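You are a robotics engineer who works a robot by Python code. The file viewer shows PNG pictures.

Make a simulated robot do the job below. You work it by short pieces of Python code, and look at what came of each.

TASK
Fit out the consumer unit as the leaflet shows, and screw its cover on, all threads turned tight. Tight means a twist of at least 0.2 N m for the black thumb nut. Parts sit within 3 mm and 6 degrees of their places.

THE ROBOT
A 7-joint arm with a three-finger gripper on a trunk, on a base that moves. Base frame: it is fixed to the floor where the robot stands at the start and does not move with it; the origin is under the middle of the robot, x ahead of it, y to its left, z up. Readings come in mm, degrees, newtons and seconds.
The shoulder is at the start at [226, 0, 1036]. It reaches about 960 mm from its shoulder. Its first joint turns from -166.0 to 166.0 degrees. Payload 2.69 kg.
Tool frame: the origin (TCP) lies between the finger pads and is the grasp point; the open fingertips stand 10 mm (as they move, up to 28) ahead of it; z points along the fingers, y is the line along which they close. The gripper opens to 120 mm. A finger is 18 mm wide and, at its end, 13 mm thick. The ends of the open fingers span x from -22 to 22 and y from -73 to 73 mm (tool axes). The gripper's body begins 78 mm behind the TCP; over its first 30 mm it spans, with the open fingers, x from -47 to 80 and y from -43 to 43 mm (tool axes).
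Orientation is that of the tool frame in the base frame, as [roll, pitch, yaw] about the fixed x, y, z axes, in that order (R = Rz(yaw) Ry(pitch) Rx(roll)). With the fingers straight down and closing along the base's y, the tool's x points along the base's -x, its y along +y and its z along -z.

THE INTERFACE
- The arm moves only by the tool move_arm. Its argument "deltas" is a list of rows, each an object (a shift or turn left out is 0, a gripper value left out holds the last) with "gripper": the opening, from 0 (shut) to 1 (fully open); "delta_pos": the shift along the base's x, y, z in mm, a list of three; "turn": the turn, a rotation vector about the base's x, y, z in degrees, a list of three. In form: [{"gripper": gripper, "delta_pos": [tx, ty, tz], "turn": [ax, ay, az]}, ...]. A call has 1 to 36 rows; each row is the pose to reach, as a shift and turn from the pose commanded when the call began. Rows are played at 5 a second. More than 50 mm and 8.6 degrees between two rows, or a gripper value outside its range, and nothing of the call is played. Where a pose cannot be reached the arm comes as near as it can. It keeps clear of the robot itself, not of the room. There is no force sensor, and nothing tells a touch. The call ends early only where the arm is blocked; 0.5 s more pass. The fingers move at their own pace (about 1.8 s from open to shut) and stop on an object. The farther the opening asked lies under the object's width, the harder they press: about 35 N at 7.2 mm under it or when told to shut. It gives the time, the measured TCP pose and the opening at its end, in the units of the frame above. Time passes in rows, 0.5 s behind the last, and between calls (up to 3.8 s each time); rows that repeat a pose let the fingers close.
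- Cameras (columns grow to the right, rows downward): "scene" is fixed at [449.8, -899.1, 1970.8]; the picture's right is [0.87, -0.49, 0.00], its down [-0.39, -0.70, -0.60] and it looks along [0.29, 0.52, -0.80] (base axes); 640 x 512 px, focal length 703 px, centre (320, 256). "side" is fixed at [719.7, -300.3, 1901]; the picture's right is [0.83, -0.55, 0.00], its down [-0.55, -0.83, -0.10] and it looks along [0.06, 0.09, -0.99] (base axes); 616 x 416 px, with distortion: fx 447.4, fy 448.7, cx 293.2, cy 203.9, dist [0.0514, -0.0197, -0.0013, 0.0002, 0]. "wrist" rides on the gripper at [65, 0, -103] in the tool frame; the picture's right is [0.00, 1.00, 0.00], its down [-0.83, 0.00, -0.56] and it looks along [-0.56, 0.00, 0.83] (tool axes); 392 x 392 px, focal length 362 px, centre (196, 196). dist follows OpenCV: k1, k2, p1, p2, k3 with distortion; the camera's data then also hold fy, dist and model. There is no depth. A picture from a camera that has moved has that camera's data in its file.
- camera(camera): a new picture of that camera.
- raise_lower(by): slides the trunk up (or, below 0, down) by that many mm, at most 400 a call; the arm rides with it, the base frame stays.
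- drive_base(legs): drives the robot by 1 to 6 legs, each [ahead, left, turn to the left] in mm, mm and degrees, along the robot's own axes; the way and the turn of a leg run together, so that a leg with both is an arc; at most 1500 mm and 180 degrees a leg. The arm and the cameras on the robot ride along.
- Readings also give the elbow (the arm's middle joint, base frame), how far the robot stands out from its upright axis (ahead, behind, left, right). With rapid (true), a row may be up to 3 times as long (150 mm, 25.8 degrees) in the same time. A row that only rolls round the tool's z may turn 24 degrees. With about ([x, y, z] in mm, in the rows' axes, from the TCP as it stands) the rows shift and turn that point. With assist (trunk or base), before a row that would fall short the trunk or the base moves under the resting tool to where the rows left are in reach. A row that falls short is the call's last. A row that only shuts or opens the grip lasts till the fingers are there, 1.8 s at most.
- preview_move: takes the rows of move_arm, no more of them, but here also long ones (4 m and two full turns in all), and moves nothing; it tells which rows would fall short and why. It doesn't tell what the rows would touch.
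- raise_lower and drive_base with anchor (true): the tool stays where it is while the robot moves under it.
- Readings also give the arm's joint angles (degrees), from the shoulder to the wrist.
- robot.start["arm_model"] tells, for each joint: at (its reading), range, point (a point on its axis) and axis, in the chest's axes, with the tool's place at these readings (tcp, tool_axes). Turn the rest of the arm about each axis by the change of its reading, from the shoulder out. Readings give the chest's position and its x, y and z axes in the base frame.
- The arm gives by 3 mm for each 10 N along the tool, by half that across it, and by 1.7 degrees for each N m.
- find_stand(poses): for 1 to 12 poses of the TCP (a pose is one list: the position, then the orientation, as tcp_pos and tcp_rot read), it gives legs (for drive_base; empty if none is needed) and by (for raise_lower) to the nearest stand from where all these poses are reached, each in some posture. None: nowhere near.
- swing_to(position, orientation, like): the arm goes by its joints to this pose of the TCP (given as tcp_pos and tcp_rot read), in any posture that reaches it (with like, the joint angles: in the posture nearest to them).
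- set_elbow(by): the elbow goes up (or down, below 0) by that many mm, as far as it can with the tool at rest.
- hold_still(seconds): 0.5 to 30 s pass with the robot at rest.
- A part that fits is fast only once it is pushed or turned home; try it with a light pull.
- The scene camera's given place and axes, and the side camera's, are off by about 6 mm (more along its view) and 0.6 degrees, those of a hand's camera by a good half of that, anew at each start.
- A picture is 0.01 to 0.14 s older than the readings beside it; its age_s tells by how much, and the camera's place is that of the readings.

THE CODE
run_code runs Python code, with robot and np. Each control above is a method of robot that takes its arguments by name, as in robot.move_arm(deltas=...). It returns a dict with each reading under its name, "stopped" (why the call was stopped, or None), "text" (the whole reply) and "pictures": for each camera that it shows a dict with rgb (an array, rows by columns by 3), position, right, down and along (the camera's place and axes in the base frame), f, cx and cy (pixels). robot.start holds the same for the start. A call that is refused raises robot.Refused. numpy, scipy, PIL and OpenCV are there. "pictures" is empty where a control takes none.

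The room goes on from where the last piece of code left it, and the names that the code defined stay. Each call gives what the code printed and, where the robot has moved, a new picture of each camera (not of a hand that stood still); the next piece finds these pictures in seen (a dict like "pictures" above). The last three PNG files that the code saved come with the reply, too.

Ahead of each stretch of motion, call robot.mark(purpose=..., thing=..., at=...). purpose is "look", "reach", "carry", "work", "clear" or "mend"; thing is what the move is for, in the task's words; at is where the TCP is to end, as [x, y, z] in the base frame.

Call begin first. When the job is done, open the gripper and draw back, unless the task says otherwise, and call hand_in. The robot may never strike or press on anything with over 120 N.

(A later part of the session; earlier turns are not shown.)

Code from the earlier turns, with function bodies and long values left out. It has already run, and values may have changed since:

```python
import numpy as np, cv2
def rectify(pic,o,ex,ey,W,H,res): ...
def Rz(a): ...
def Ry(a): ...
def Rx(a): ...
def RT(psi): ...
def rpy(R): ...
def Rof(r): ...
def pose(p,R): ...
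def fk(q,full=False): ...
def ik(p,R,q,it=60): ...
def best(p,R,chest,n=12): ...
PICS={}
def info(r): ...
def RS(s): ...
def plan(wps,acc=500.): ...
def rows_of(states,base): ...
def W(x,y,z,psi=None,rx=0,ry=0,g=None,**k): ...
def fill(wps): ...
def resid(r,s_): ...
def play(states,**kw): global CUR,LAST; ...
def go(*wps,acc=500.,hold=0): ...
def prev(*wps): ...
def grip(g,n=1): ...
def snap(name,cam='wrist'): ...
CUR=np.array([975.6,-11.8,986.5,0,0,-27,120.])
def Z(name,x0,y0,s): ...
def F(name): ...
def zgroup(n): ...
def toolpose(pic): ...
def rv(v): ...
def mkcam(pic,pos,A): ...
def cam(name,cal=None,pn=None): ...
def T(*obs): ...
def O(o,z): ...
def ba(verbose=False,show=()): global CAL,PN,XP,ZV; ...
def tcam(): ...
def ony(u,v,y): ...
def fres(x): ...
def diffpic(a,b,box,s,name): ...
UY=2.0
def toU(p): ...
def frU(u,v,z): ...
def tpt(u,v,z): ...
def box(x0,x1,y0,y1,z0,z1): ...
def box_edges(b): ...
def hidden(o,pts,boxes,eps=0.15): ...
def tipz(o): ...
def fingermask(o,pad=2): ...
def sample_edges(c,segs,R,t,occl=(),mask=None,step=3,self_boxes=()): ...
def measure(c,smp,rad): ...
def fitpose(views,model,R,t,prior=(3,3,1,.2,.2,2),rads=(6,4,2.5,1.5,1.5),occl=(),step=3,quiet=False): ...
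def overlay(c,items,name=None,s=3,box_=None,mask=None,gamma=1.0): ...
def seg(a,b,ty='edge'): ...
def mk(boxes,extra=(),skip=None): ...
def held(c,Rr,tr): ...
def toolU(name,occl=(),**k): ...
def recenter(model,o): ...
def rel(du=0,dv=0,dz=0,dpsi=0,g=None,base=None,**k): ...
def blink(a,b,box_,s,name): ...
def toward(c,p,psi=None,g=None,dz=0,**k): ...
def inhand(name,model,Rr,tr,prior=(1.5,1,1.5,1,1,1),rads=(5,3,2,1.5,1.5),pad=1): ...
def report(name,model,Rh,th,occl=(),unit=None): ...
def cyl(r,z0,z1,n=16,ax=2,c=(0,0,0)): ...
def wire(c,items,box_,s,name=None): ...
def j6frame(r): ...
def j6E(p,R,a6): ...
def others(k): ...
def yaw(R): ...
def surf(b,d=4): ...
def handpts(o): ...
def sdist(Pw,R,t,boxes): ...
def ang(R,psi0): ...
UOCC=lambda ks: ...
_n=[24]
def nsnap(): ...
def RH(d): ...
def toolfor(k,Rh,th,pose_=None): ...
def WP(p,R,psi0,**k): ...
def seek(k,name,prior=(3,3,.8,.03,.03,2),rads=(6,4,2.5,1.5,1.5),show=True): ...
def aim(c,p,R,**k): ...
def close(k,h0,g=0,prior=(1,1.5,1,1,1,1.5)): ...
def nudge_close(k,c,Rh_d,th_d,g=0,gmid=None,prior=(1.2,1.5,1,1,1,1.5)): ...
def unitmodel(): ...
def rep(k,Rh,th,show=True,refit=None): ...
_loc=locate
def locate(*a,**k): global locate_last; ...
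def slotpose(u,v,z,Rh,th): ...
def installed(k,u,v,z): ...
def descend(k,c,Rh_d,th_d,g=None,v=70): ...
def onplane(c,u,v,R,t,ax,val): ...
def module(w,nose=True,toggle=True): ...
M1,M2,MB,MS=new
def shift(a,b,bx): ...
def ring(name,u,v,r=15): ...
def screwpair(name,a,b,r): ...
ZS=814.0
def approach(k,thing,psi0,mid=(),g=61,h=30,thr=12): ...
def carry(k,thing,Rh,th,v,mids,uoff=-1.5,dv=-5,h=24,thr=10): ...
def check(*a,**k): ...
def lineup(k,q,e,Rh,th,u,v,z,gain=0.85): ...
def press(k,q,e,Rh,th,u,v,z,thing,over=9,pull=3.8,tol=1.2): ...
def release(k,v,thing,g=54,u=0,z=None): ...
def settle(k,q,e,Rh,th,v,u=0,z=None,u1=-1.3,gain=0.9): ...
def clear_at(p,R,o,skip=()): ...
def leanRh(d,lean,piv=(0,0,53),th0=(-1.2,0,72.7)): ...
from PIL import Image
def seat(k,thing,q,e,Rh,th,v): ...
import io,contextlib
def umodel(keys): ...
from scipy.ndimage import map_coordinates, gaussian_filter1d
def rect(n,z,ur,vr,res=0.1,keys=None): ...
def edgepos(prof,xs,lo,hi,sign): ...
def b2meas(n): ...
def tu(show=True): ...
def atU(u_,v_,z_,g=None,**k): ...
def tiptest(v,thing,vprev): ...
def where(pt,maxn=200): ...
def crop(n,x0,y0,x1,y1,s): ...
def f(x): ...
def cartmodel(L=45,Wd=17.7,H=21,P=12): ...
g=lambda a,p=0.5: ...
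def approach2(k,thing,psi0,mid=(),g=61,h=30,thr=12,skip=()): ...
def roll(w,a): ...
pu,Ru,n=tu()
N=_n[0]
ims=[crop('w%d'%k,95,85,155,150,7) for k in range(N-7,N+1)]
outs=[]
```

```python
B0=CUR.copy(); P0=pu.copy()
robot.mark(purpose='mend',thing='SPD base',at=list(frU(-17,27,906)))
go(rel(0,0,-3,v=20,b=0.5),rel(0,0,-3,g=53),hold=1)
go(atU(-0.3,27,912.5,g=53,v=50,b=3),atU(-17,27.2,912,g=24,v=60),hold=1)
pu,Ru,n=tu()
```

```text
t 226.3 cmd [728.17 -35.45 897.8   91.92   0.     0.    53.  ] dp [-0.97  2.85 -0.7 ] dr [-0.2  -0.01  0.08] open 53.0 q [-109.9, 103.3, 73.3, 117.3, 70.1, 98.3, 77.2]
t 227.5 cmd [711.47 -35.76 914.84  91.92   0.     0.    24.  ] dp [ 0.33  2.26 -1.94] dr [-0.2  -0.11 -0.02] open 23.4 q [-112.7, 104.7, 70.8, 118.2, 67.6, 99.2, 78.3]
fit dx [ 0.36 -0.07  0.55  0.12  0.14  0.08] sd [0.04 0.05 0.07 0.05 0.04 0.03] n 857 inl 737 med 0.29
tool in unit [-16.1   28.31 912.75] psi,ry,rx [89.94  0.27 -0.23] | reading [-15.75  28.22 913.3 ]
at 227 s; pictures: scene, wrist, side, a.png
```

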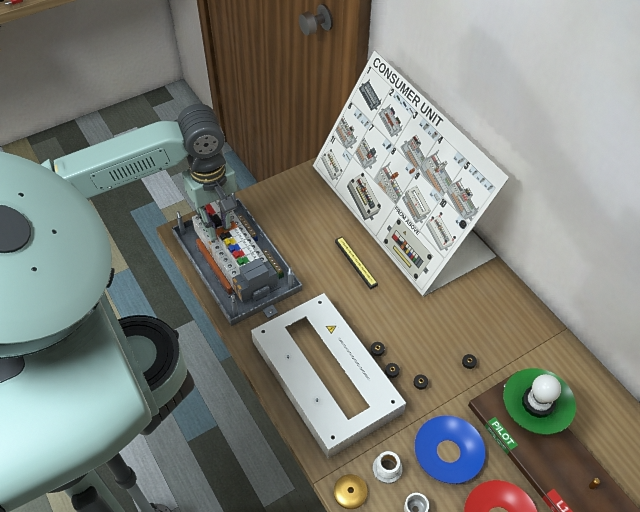

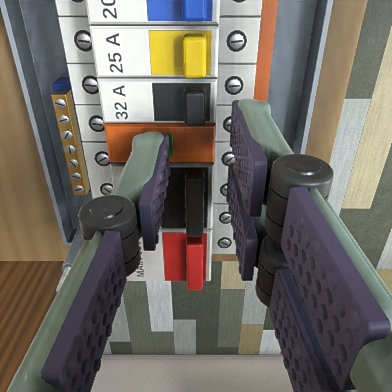

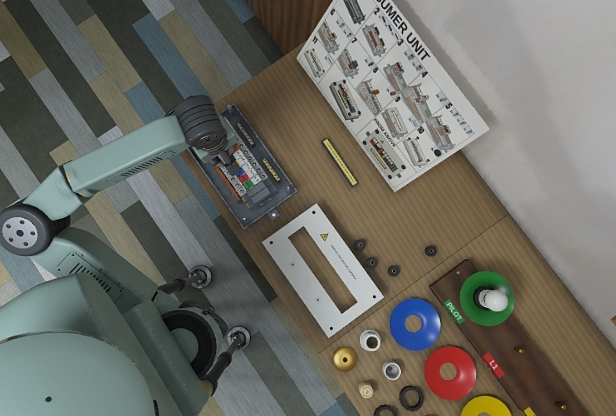

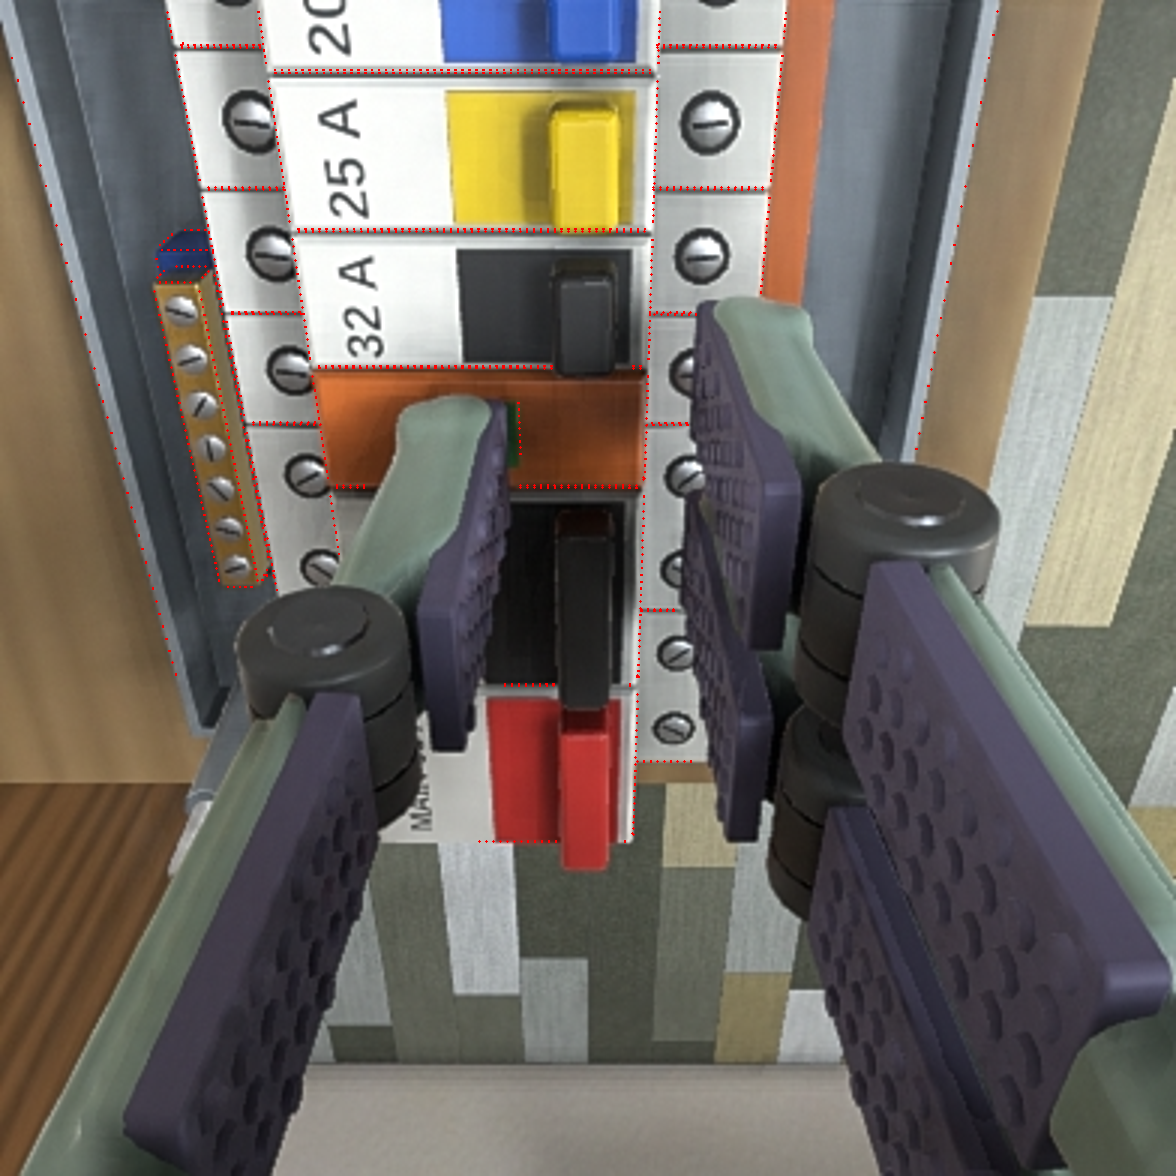

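```python
B0=CUR.copy(); P0=pu.copy()
go(atU(-16,27.0,908,v=25,b=1),atU(-16,27.0,903.6,v=15,b=.3),atU(-20.5,27.0,903.6,v=12))
pu,Ru,n=tu(); print('lag u %.1f z %.1f'%(pu[0]+20.5,pu[2]-903.6))
```

```text
t 228.7 cmd [707.13 -37.22 905.68  91.92   0.     0.    24.  ] dp [0.07 2.52 2.02] dr [ 0.22 -0.69  0.18] open 24.2 q [-113.7, 104.0, 70.7, 119.7, 68.3, 98.4, 77.9]
fit dx [0.27 0.41 0.93 0.15 0.15 0.13] sd [0.04 0.04 0.07 0.05 0.04 0.03] n 789 inl 663 med 0.29
tool in unit [-19.69  26.32 907.56] psi,ry,rx [90.01  0.07 -0.86] | reading [-19.4   26.72 908.49]
lag u 0.8 z 4.0
at 229 s; pictures: scene, wrist, side, a.png
```

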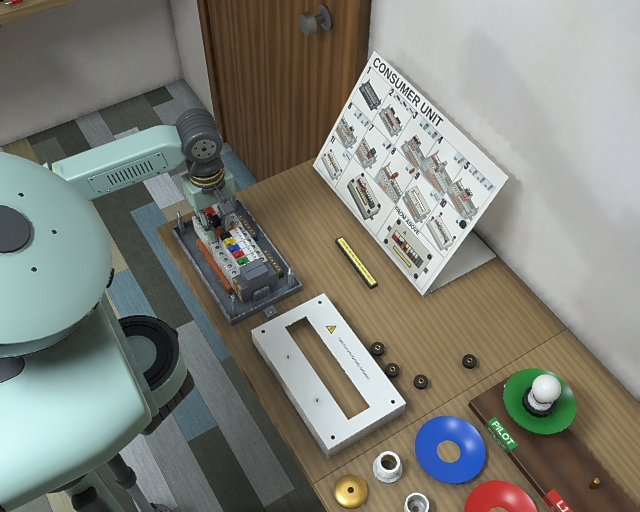

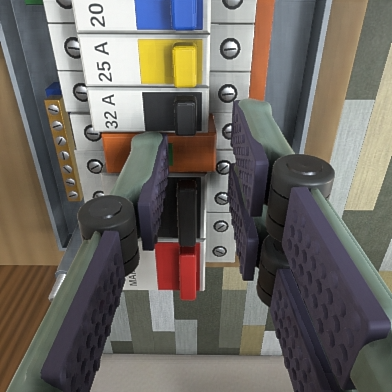

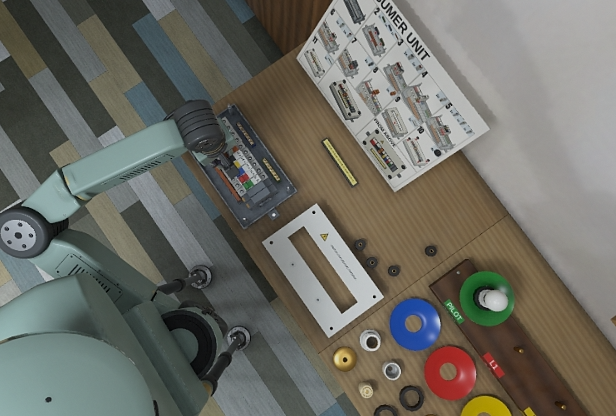

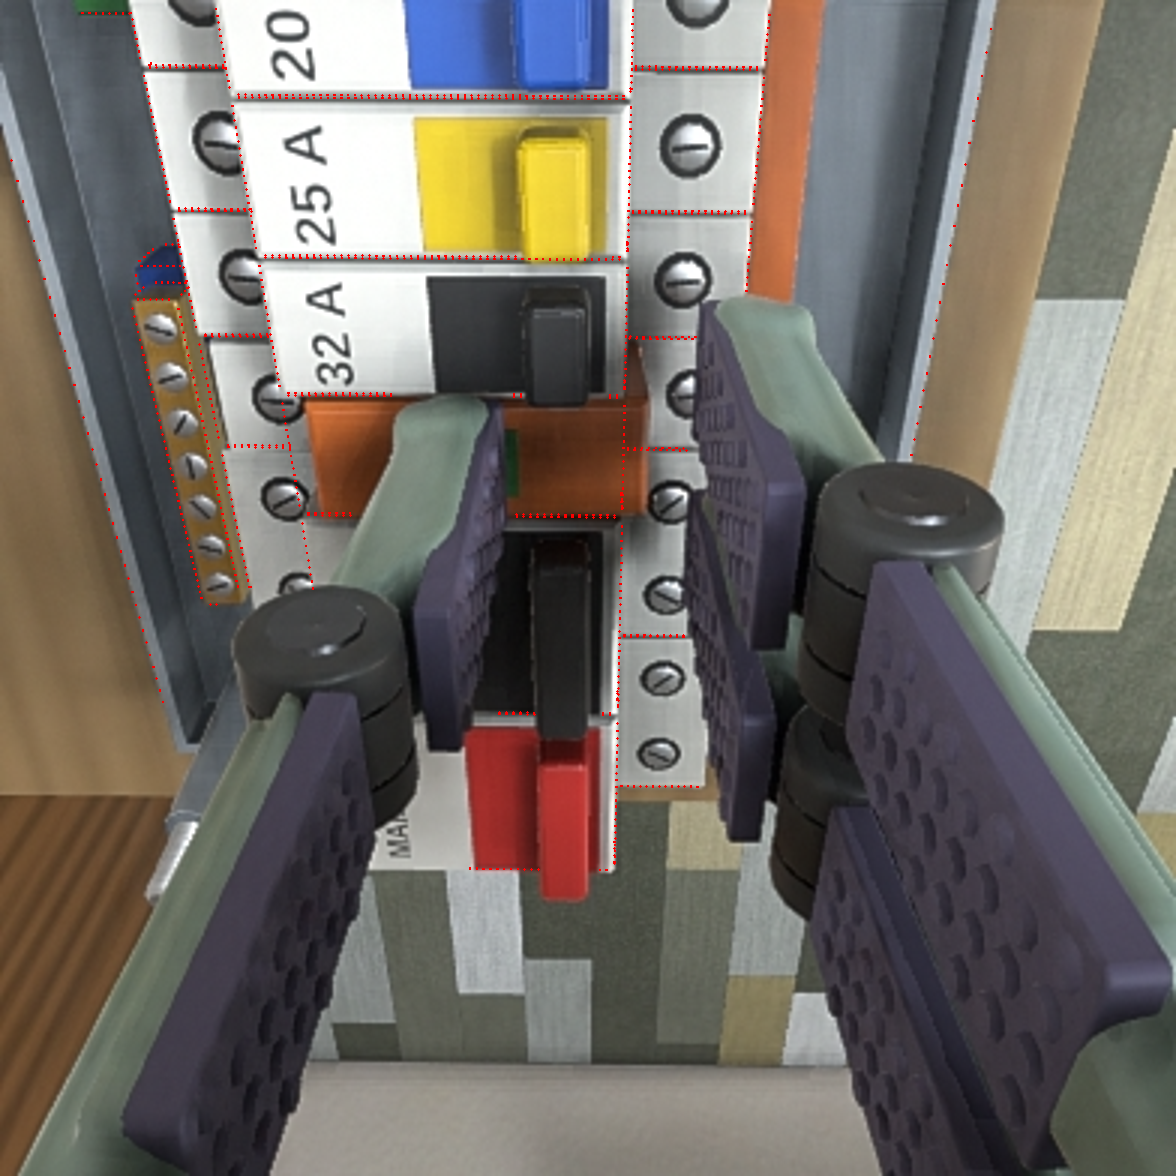

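```python
go(atU(-16.3,27.3,904.5,v=15,b=.5),atU(-16.8,27.3,893.5,v=20),hold=1)
pu,Ru,n=tu(); print('lag u %.1f z %.1f'%(pu[0]+16.8,pu[2]-893.5)); os_=Image.open('a.png'); os_.save('b.png')
go(atU(-16.5,27.3,902.5,v=30,b=1),atU(-20.5,27.3,902.5,v=12))
pu,Ru,n=tu(); print('lag u %.1f z %.1f'%(pu[0]+20.5,pu[2]-902.5))
```

```text
t 230.0 cmd [710.81 -36.79 895.58  91.92   0.     0.    24.  ] dp [-0.71  1.99 11.22] dr [ 0.25 -1.49 -0.02] open 23.8 q [-113.6, 103.5, 70.9, 119.7, 68.9, 97.8, 77.9]
fit dx [-0.    0.14  0.68  0.1   0.14  0.05] sd [0.04 0.04 0.07 0.05 0.04 0.03] n 800 inl 654 med 0.32
tool in unit [-16.8   26.53 906.06] psi,ry,rx [90.   -0.02 -1.65] | reading [-16.81  26.67 906.75]
lag u -0.0 z 12.6
t 231.1 cmd [707.12 -36.92 904.58  91.92   0.     0.    24.  ] dp [1.68 2.12 2.42] dr [ 0.03 -1.   -0.02] open 24.1 q [-113.6, 103.7, 70.8, 119.5, 68.5, 98.3, 78.1]
fit dx [-0.26 -0.02  0.59  0.2   0.14  0.1 ] sd [0.04 0.04 0.07 0.05 0.04 0.03] n 783 inl 650 med 0.26
tool in unit [-18.16  26.83 906.78] psi,ry,rx [89.95  0.24 -1.19] | reading [-18.43  26.82 907.37]
lag u 2.3 z 4.3
at 231 s; pictures: scene, wrist, side, b.png, a.png
```

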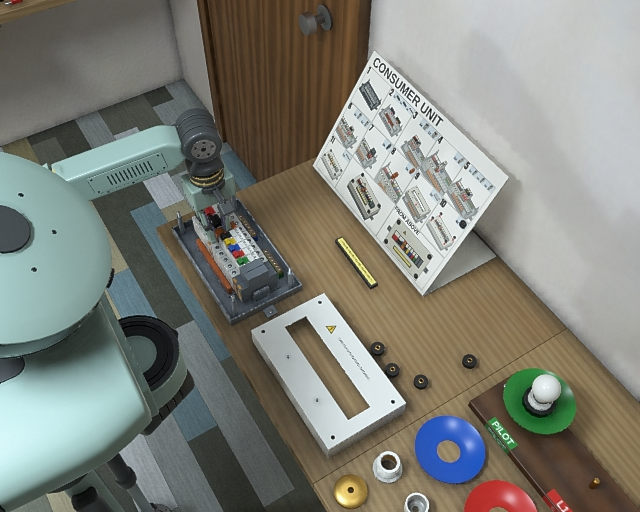

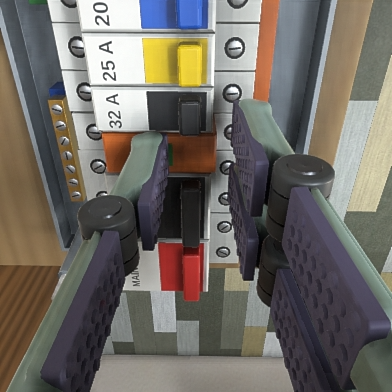

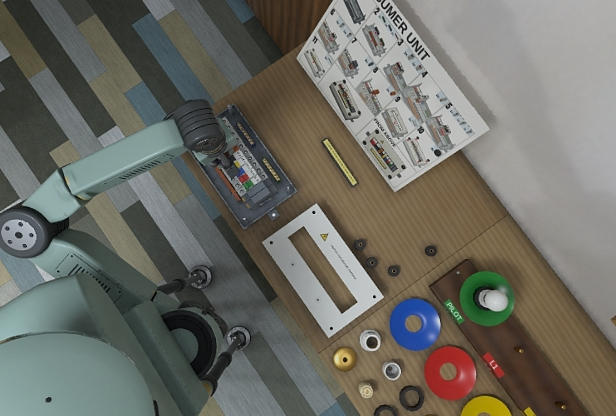

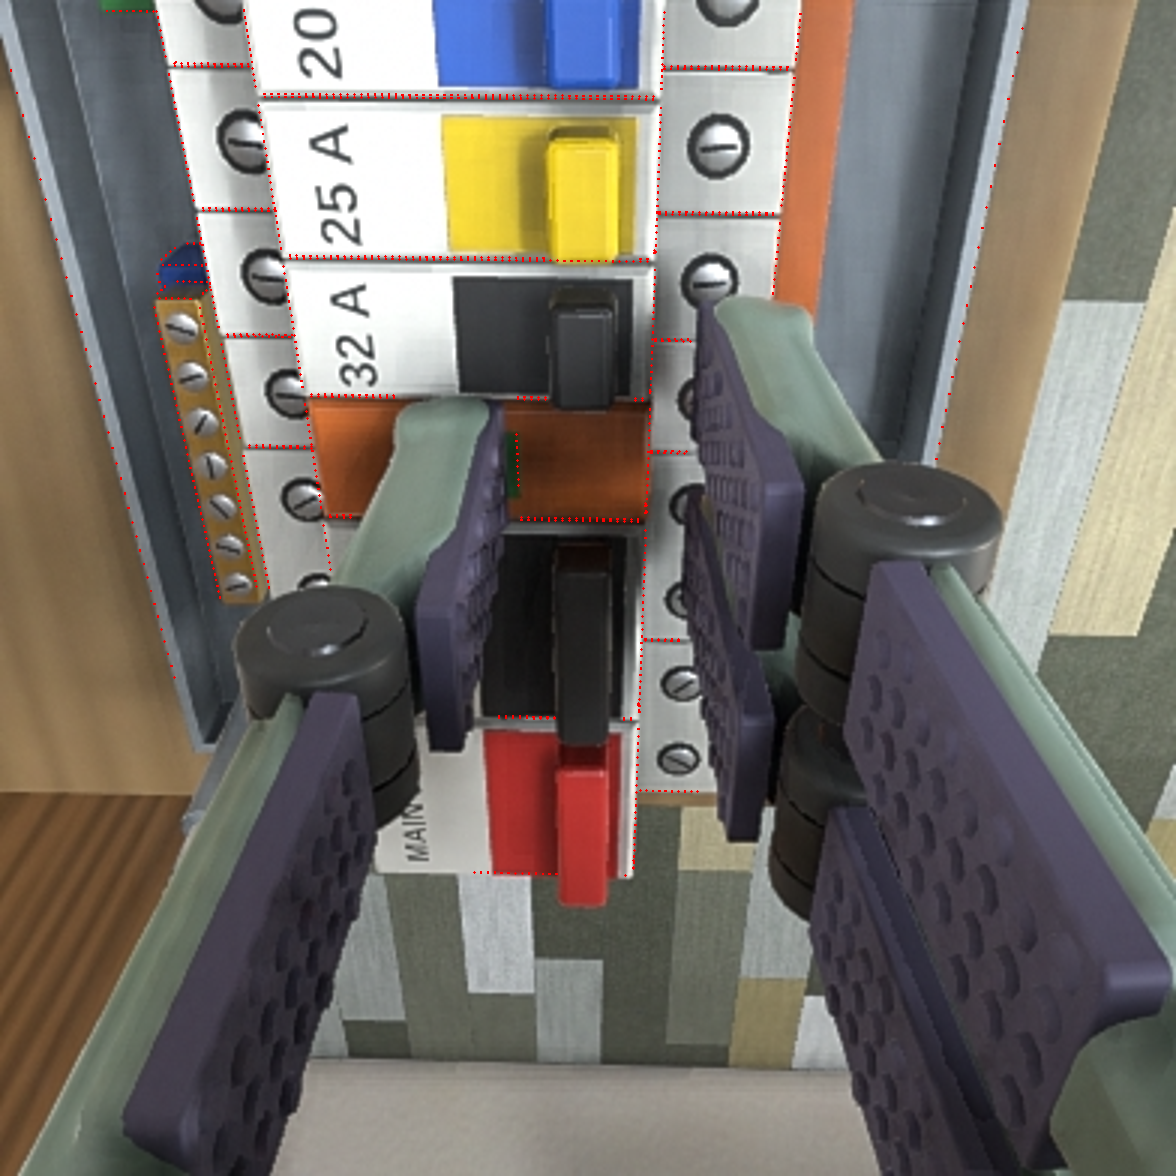

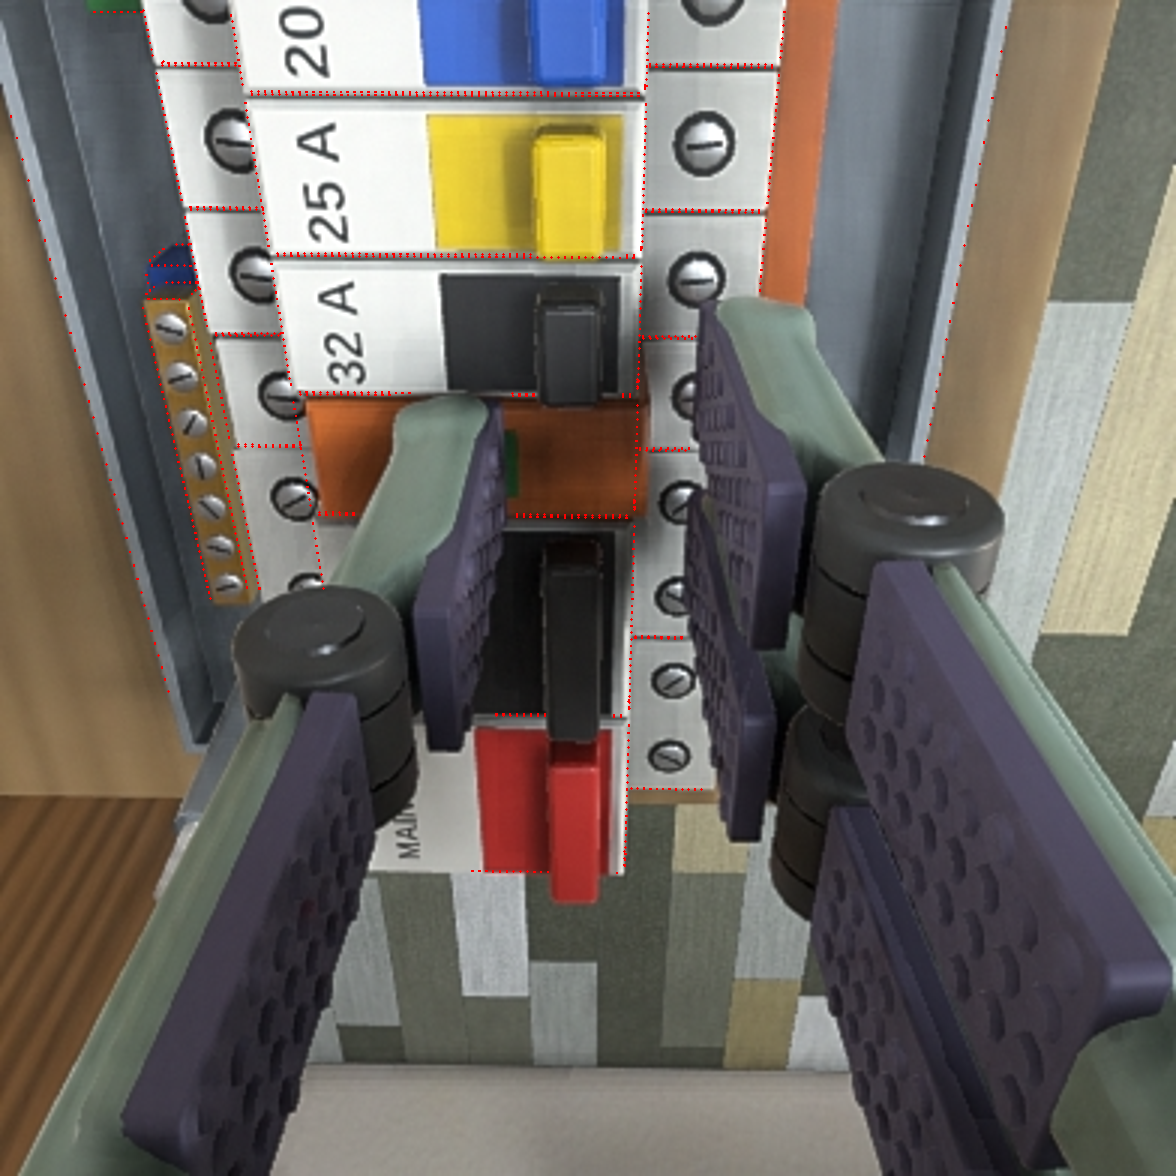

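```python
N=_n[0]; keys=['ebar','nbar','bus','main','rcd','black','yellow','blue','red','green']
rows=[]
for k in (N-3,N-2,N-1,N):
    o1,us,vs=rect('w%d'%k,ZS+42.4,(46,-46),(-2,56),res=0.1,keys=keys); rows.append(np.clip(o1,0,255).astype(np.uint8))
Image.fromarray(np.concatenate([np.concatenate(rows[:2],1),np.concatenate(rows[2:],1)],0)).save('a.png')
def screw(o,us,vs,u0,v0,r=5.5):
    m=(np.abs(us-u0)<r)[None]&(np.abs(vs-v0)<r)[:,None]; L=o.mean(-1)
    return L,m
ref=None
import cv2
for k in (N-3,N-2,N-1,N):
    o,us,vs=rect('w%d'%k,ZS+42.4,(46,-46),(-2,56),res=0.1,keys=keys); L=o.mean(-1).astype(np.float32)
    res=[]
    for v0 in (9,27,45):
        i=np.argmin(np.abs(vs-v0)); prof=L[i-12:i+12].mean(0)
        sub=(us>32.5)&(us<37); res.append(us[sub][np.argmin(gaussian_filter1d(prof,2)[sub])])
    print(k,'outer rim of far screws (black, spd, rcd)',np.round(res,2))
```

```text
135 outer rim of far screws (black, spd, rcd) [34.8 34.8 34.8]
136 outer rim of far screws (black, spd, rcd) [34.8 33.1 34.8]
137 outer rim of far screws (black, spd, rcd) [34.8 34.3 34.8]
138 outer rim of far screws (black, spd, rcd) [34.8 33.9 34.9]
at 231 s; pictures: a.png
```

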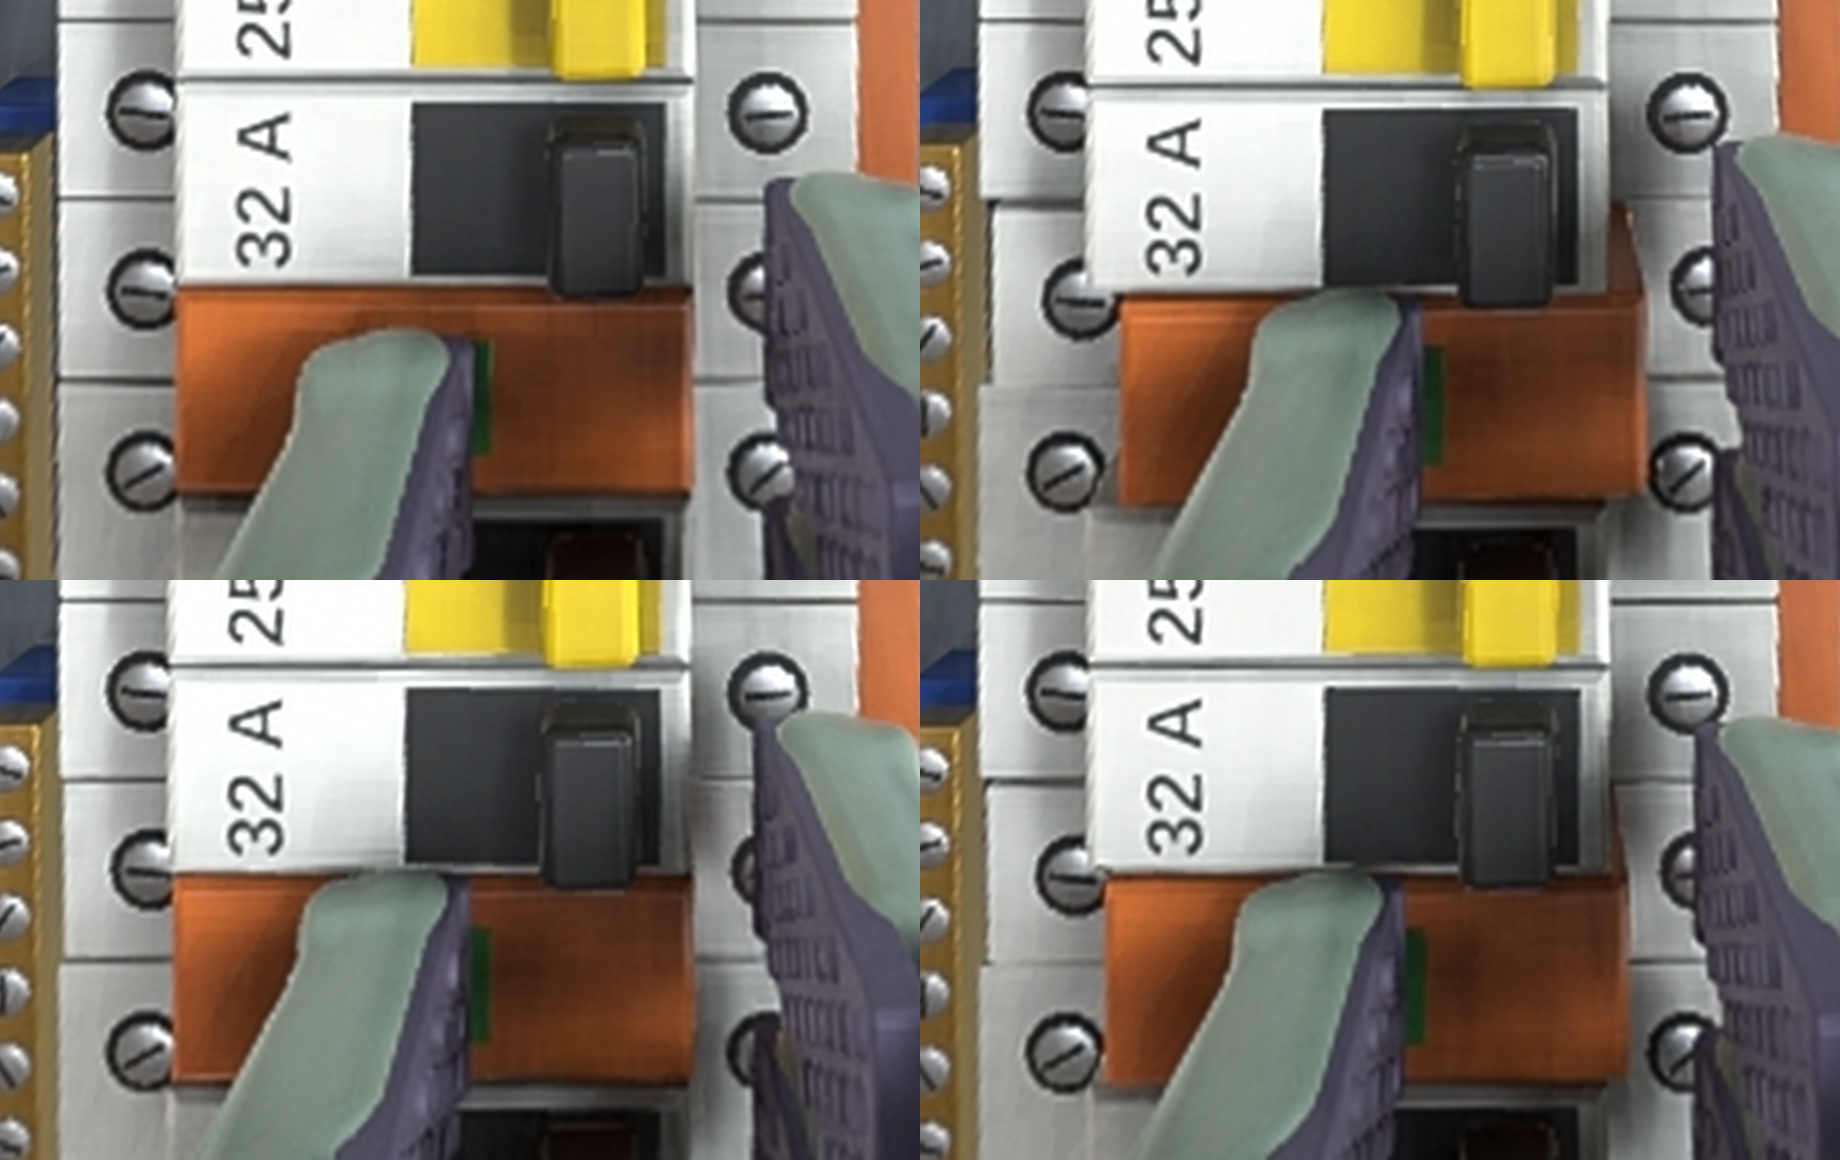

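```python
robot.mark(purpose='mend',thing='SPD base',at=list(frU(0,27,863)))
wps=[atU(-16,27.3,906,v=20,b=1),atU(-15,27.3,913,v=50,b=3),atU(-2,27.3,913,g=70,v=25,b=3),atU(-0.3,27.3,900,g=92,v=35,b=3),atU(-0.3,27.3,863.5,g=92,v=70)]
check(*wps,skip=('table','cart','black','rcd'),thr=12,need=2); go(*wps)
pu,Ru,n=tu()
```

```text
clearance {'spd': (5.6, [727.0, -36.0, 874.0]), 'yellow': (6.2, [727.0, -36.0, 877.0])}
t 233.3 cmd [727.3  -36.22 865.58  91.92   0.     0.    92.  ] dp [-1.1   0.72 -1.08] dr [-0.4  -0.01  0.08] open 92.4 q [-110.6, 101.4, 76.6, 119.8, 73.1, 95.5, 76.7]
fit dx [ 1.   -0.39  1.53  0.01  0.13  0.04] sd [0.01 0.02 0.03 0.03 0.03 0.02] n 1284 inl 924 med 0.34
tool in unit [ -1.65  26.41 863.64] psi,ry,rx [90.04  0.37 -0.21] | reading [ -0.67  25.99 865.17]
at 233 s; pictures: scene, wrist, side, a.png
```

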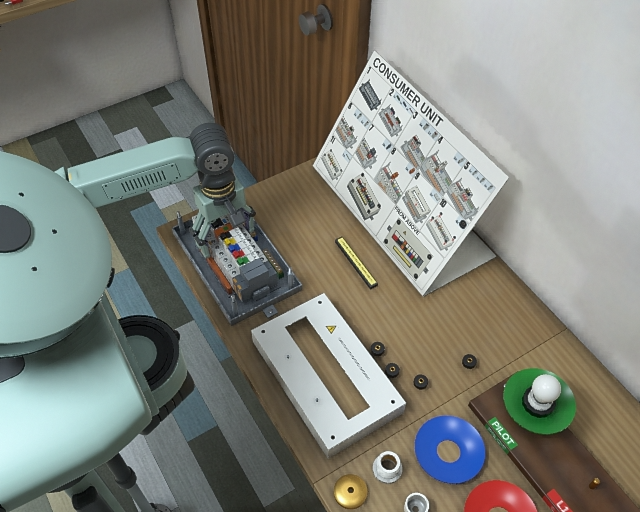

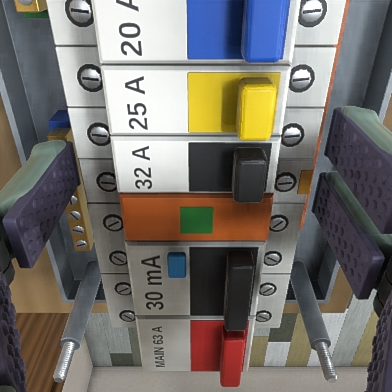

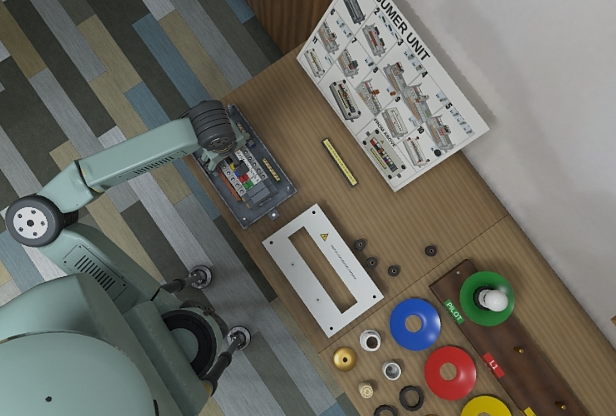

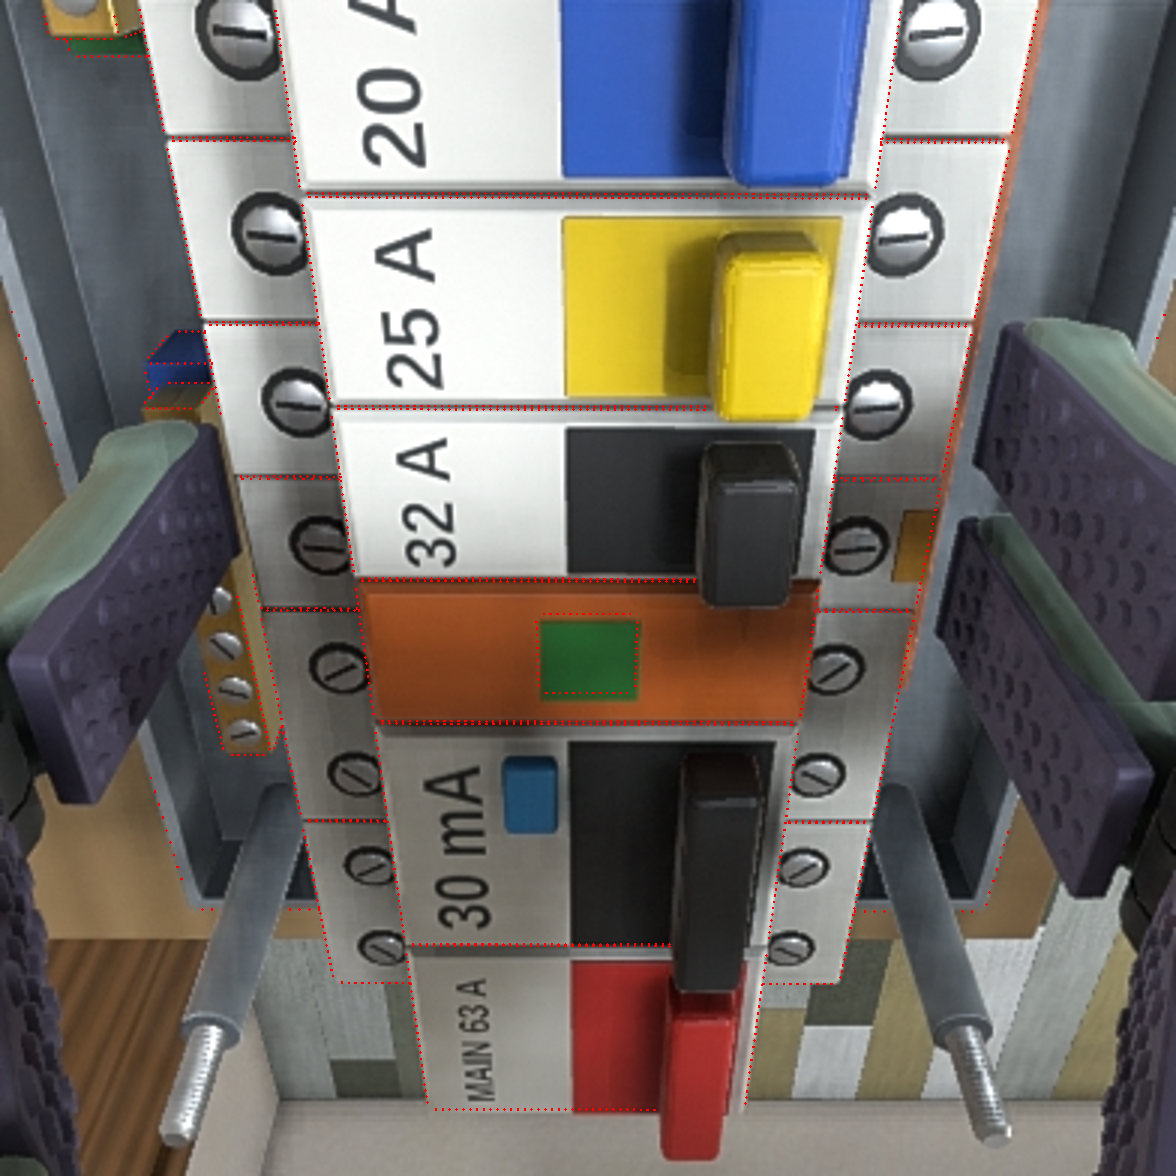

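```python
go(rel(1.3,0.6,0,g=78.3,v=10),hold=1)
go(rel(0,0,6.5,v=15))
pu,Ru,n=tu()
```

```text
t 233.8 cmd [728.58 -35.57 865.58  91.92   0.     0.    78.3 ] dp [-2.18  1.17 -1.38] dr [-0.4  -0.01  0.08] open 79.6 q [-110.4, 101.4, 76.7, 119.5, 73.1, 95.6, 76.7]
t 234.7 cmd [728.58 -35.57 872.08  91.92   0.     0.    78.3 ] dp [-1.78  1.47 -1.98] dr [-0.4   0.09  0.08] open 79.6 q [-110.3, 101.8, 76.1, 119.1, 72.5, 96.1, 76.8]
fit dx [ 0.53 -0.16  0.79  0.06  0.14  0.01] sd [0.02 0.02 0.04 0.03 0.03 0.02] n 1046 inl 737 med 0.30
tool in unit [ -0.31  27.36 869.24] psi,ry,rx [90.06  0.46 -0.05] | reading [  0.21  27.18 870.03]
at 235 s; pictures: scene, wrist, side, a.png
```

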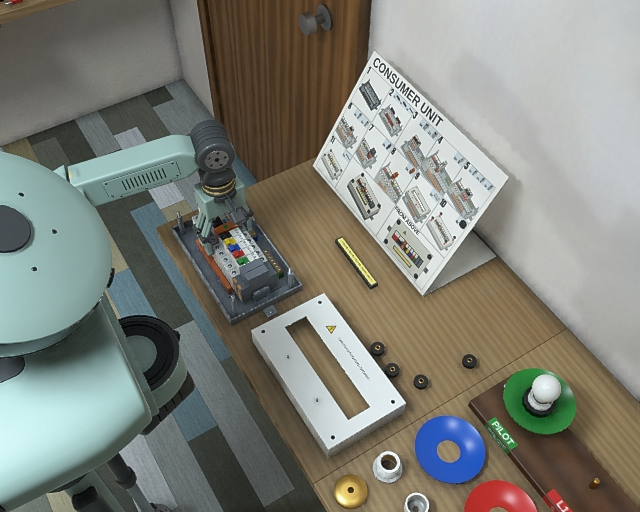

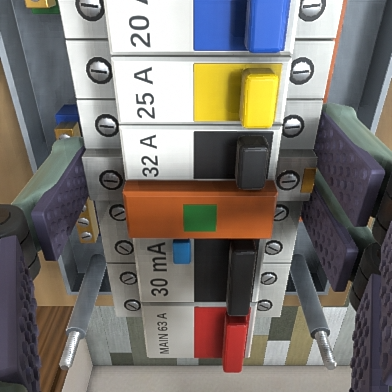

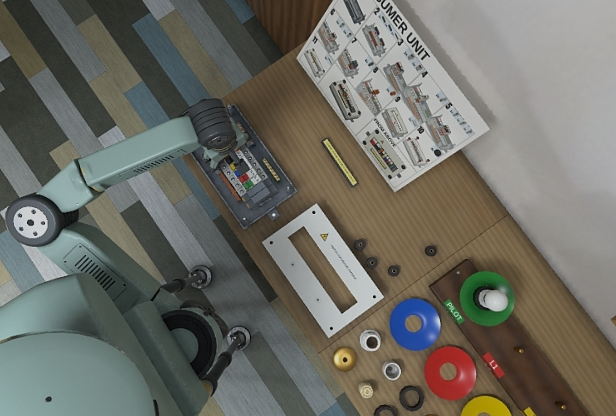

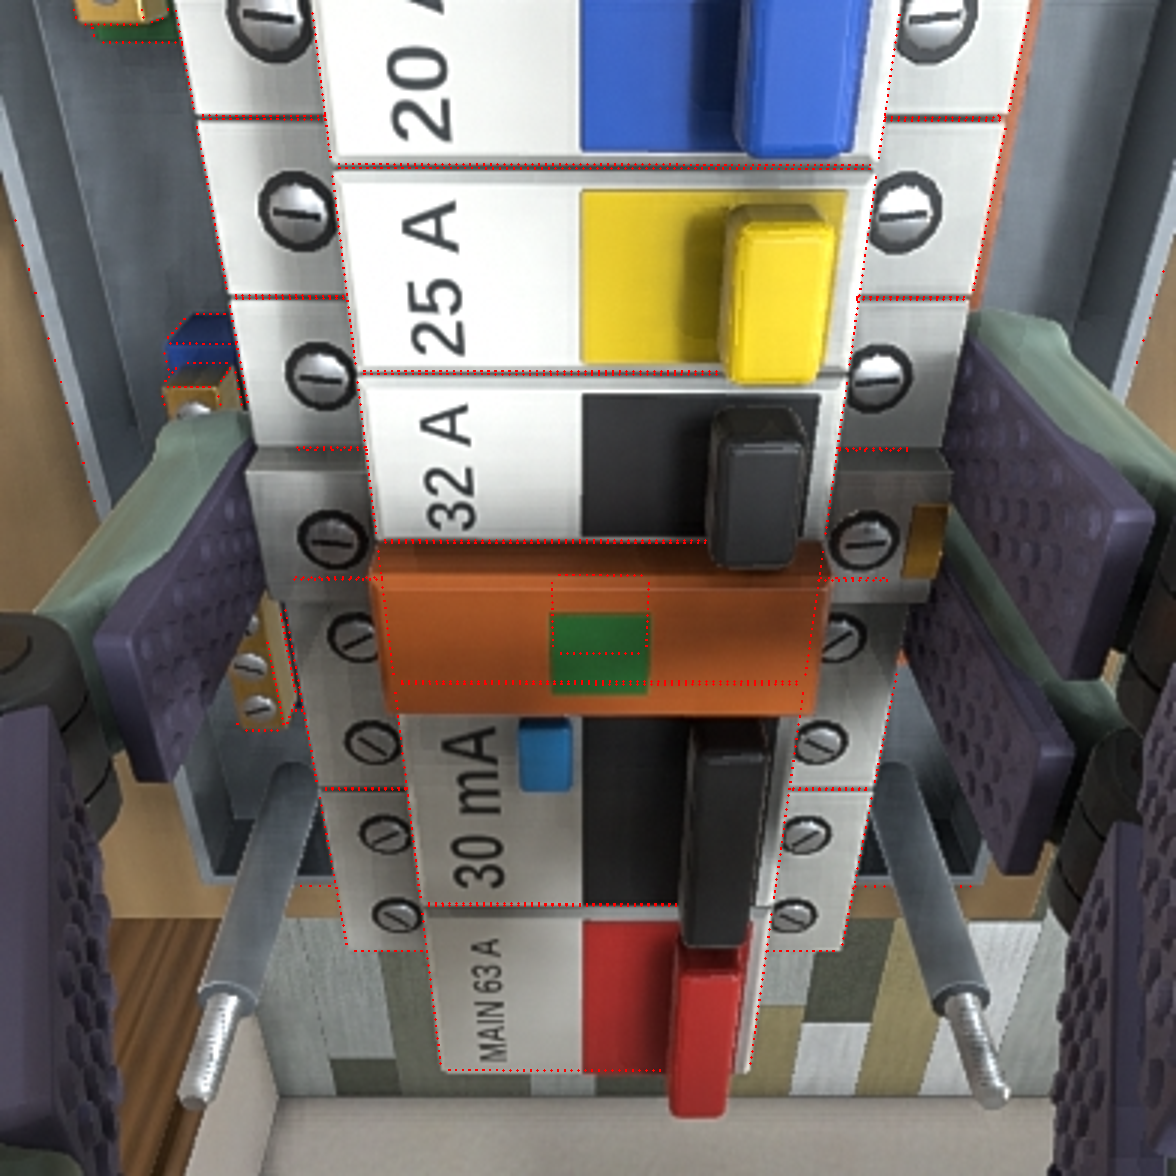

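```python
grip(0)
go(rel(0,0,-19.5,v=18),hold=4)
pu,Ru,n=tu(); N_P=n
def spdpos(n):
    keys=['ebar','nbar','bus','main','rcd','black','yellow','blue','red','green']
    c=cam(n); m=fingermask(PICS[n]['open'])
    with contextlib.redirect_stdout(io.StringIO()):
        R_,t_=_loc(n,[(Rz(UY),frU(0,27,ZS+d),MB['b']) for d in (0,5)],model=umodel(keys))
    out=[]
    o,us,vs=rect(n,ZS+42.4,(46,-46),(-2,56),res=0.1,keys=keys); L=o.mean(-1)
    for sgn in (1,-1):
        for v0 in (9,27,45):
            i0=np.argmin(np.abs(vs-v0)); j0=np.argmin(np.abs(us-sgn*31))
            best=None; yy,xx=np.mgrid[-50:51,-50:51]; rr=np.hypot(xx,yy); T=np.exp(-((rr-37)/4.0)**2)*((xx*sgn)<15); T-=T.mean()*0
            sub=L[max(i0-90,0):i0+91,j0-75:j0+76].astype(np.float32); sc=cv2.matchTemplate(sub,(T/T.sum()).astype(np.float32),cv2.TM_CCORR)
            sc2=cv2.matchTemplate(sub,(lambda A:(A/A.sum()).astype(np.float32))(np.exp(-((rr-47)/3.0)**2)*((xx*sgn)<15)),cv2.TM_CCORR)
            i,j=np.unravel_index(np.argmin(sc/sc2),sc.shape); out.append((us[j0-75+j+50],vs[max(i0-90,0)+i+50]))
    out=np.array(out).reshape(2,3,2); d=out[:,1]-(out[:,0]+out[:,2])/2
    print(n,'SPD screws minus neighbours (u,v): far',d[0],'near',d[1]); return d
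for k in range(_n[0]-2,_n[0]+1): spdpos('w%d'%k)
```

```text
t 235.4 cmd [728.58 -35.57 872.08  91.92   0.     0.     0.  ] dp [-1.88  1.37 -1.58] dr [-0.21  0.19  0.08] open 79.6 q [-110.3, 101.9, 76.1, 119.2, 72.5, 96.1, 76.7]
t 237.5 cmd [728.58 -35.57 852.58  91.92   0.     0.     0.  ] dp [-1.88  2.37 10.62] dr [-0.21  0.29  0.08] open 79.6 q [-110.0, 101.4, 77.0, 119.3, 73.4, 95.7, 76.6]
fit dx [-0.13  0.26 -0.13  0.11  0.18  0.03] sd [0.01 0.02 0.03 0.03 0.03 0.02] n 1166 inl 878 med 0.32
tool in unit [ -0.3   27.29 863.47] psi,ry,rx [90.08  0.27  0.04] | reading [ -0.42  27.55 863.34]
w139 SPD screws minus neighbours (u,v): far [-0.35 -0.1 ] near [-0.25 -0.2 ]
w140 SPD screws minus neighbours (u,v): far [1.65 3.2 ] near [-1.9   3.25]
w141 SPD screws minus neighbours (u,v): far [-0.05  0.  ] near [-0.05 -0.1 ]
at 238 s; pictures: scene, wrist, side, a.png
```

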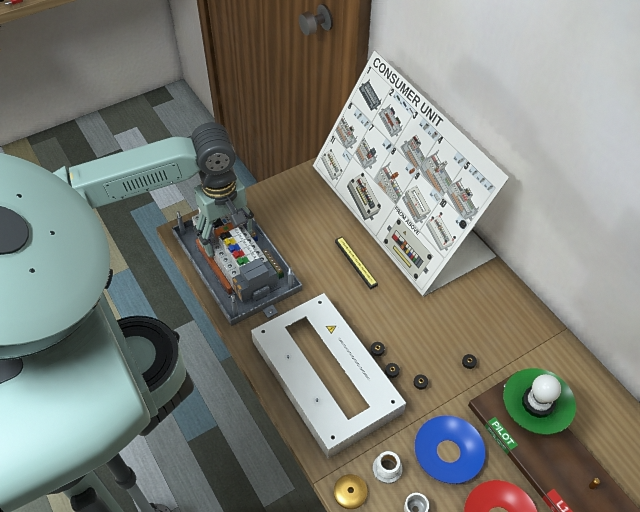

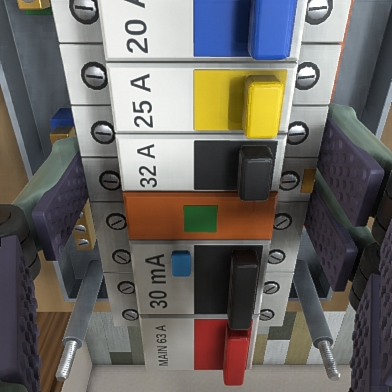

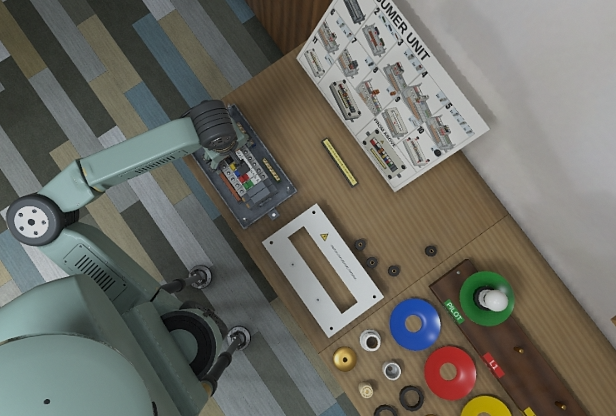

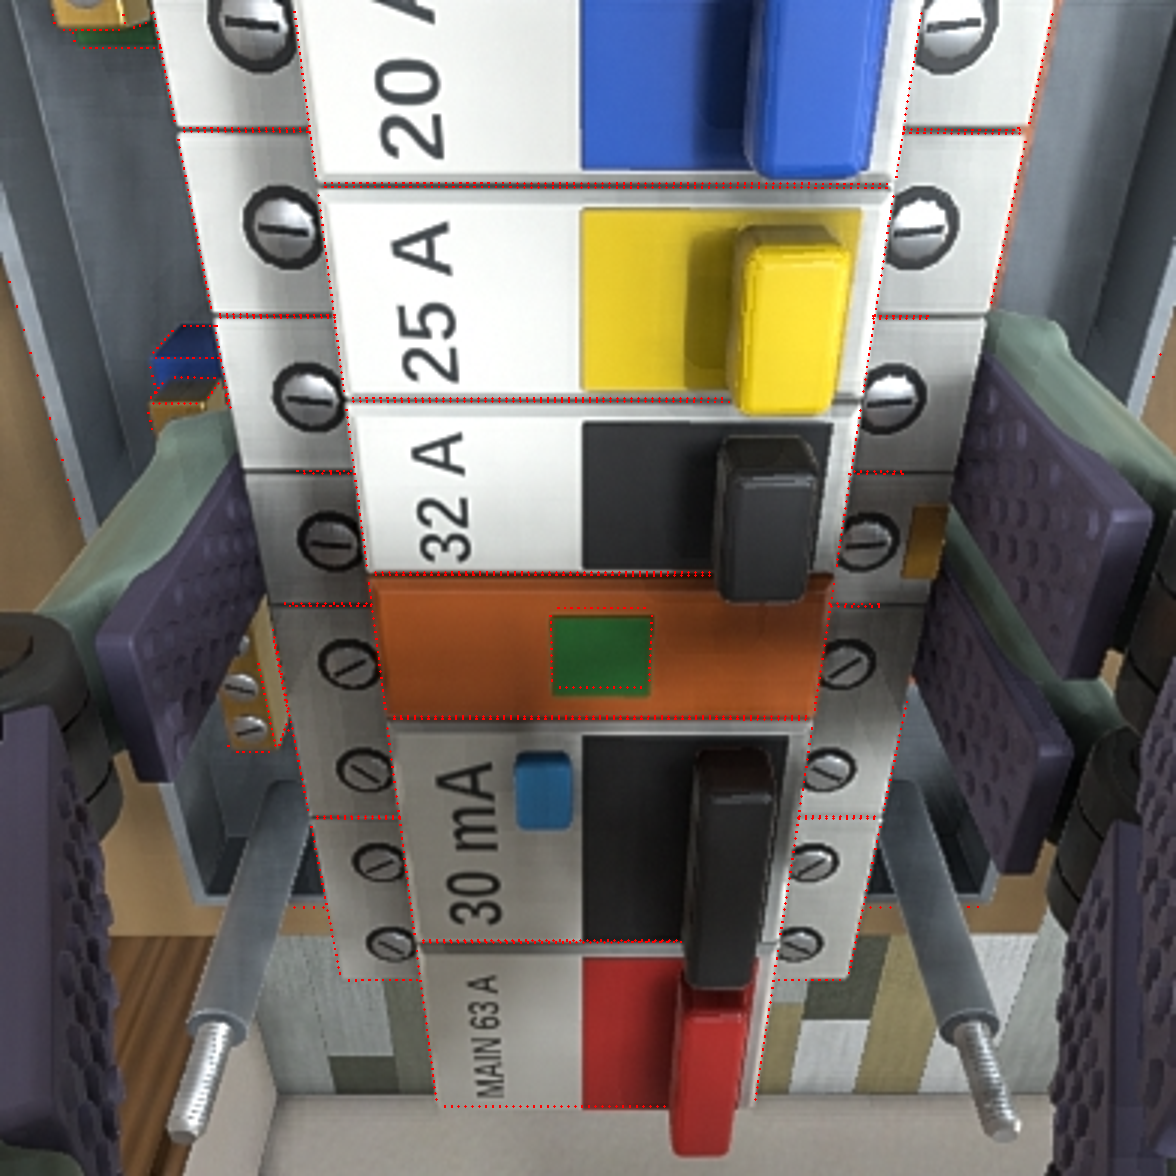

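```python
go(rel(0,0,865.0-CUR[2],v=30))
grip(84)
grip(78.6,2)
go(rel(0,0,3.8,v=10))
pu,Ru,n=tu(); d=spdpos(n)
```

```text
t 238.3 cmd [728.58 -35.57 865.    91.92   0.     0.     0.  ] dp [-1.88  2.37 -1.8 ] dr [-0.21  0.29  0.08] open 79.6 q [-110.2, 101.5, 76.7, 119.5, 73.2, 95.7, 76.6]
t 239.0 cmd [728.58 -35.57 865.    91.92   0.     0.    84.  ] dp [-0.38  1.67 -1.7 ] dr [-0.21  0.19  0.08] open 83.4 q [-110.1, 101.4, 77.0, 119.6, 73.4, 95.5, 76.4]
t 239.8 cmd [728.58 -35.57 865.    91.92   0.     0.    78.6 ] dp [-1.98  1.87 -2.4 ] dr [-0.31  0.29  0.08] open 80.1 q [-110.1, 101.4, 77.0, 119.6, 73.3, 95.7, 76.4]
t 240.5 cmd [728.58 -35.57 868.8   91.92   0.     0.    78.6 ] dp [-1.98  1.87 -6.2 ] dr [-0.41  0.29  0.08] open 80.1 q [-110.1, 101.5, 76.9, 119.5, 73.2, 95.7, 76.5]
fit dx [-0.45  0.02  0.84  0.09  0.11  0.04] sd [0.01 0.02 0.03 0.03 0.03 0.02] n 1173 inl 880 med 0.28
tool in unit [ -0.16  26.89 862.24] psi,ry,rx [90.08  0.45  0.21] | reading [ -0.61  26.92 863.08]
w142 SPD screws minus neighbours (u,v): far [0.   0.05] near [ 0.  -0.1]
at 241 s; pictures: scene, wrist, side, a.png
```

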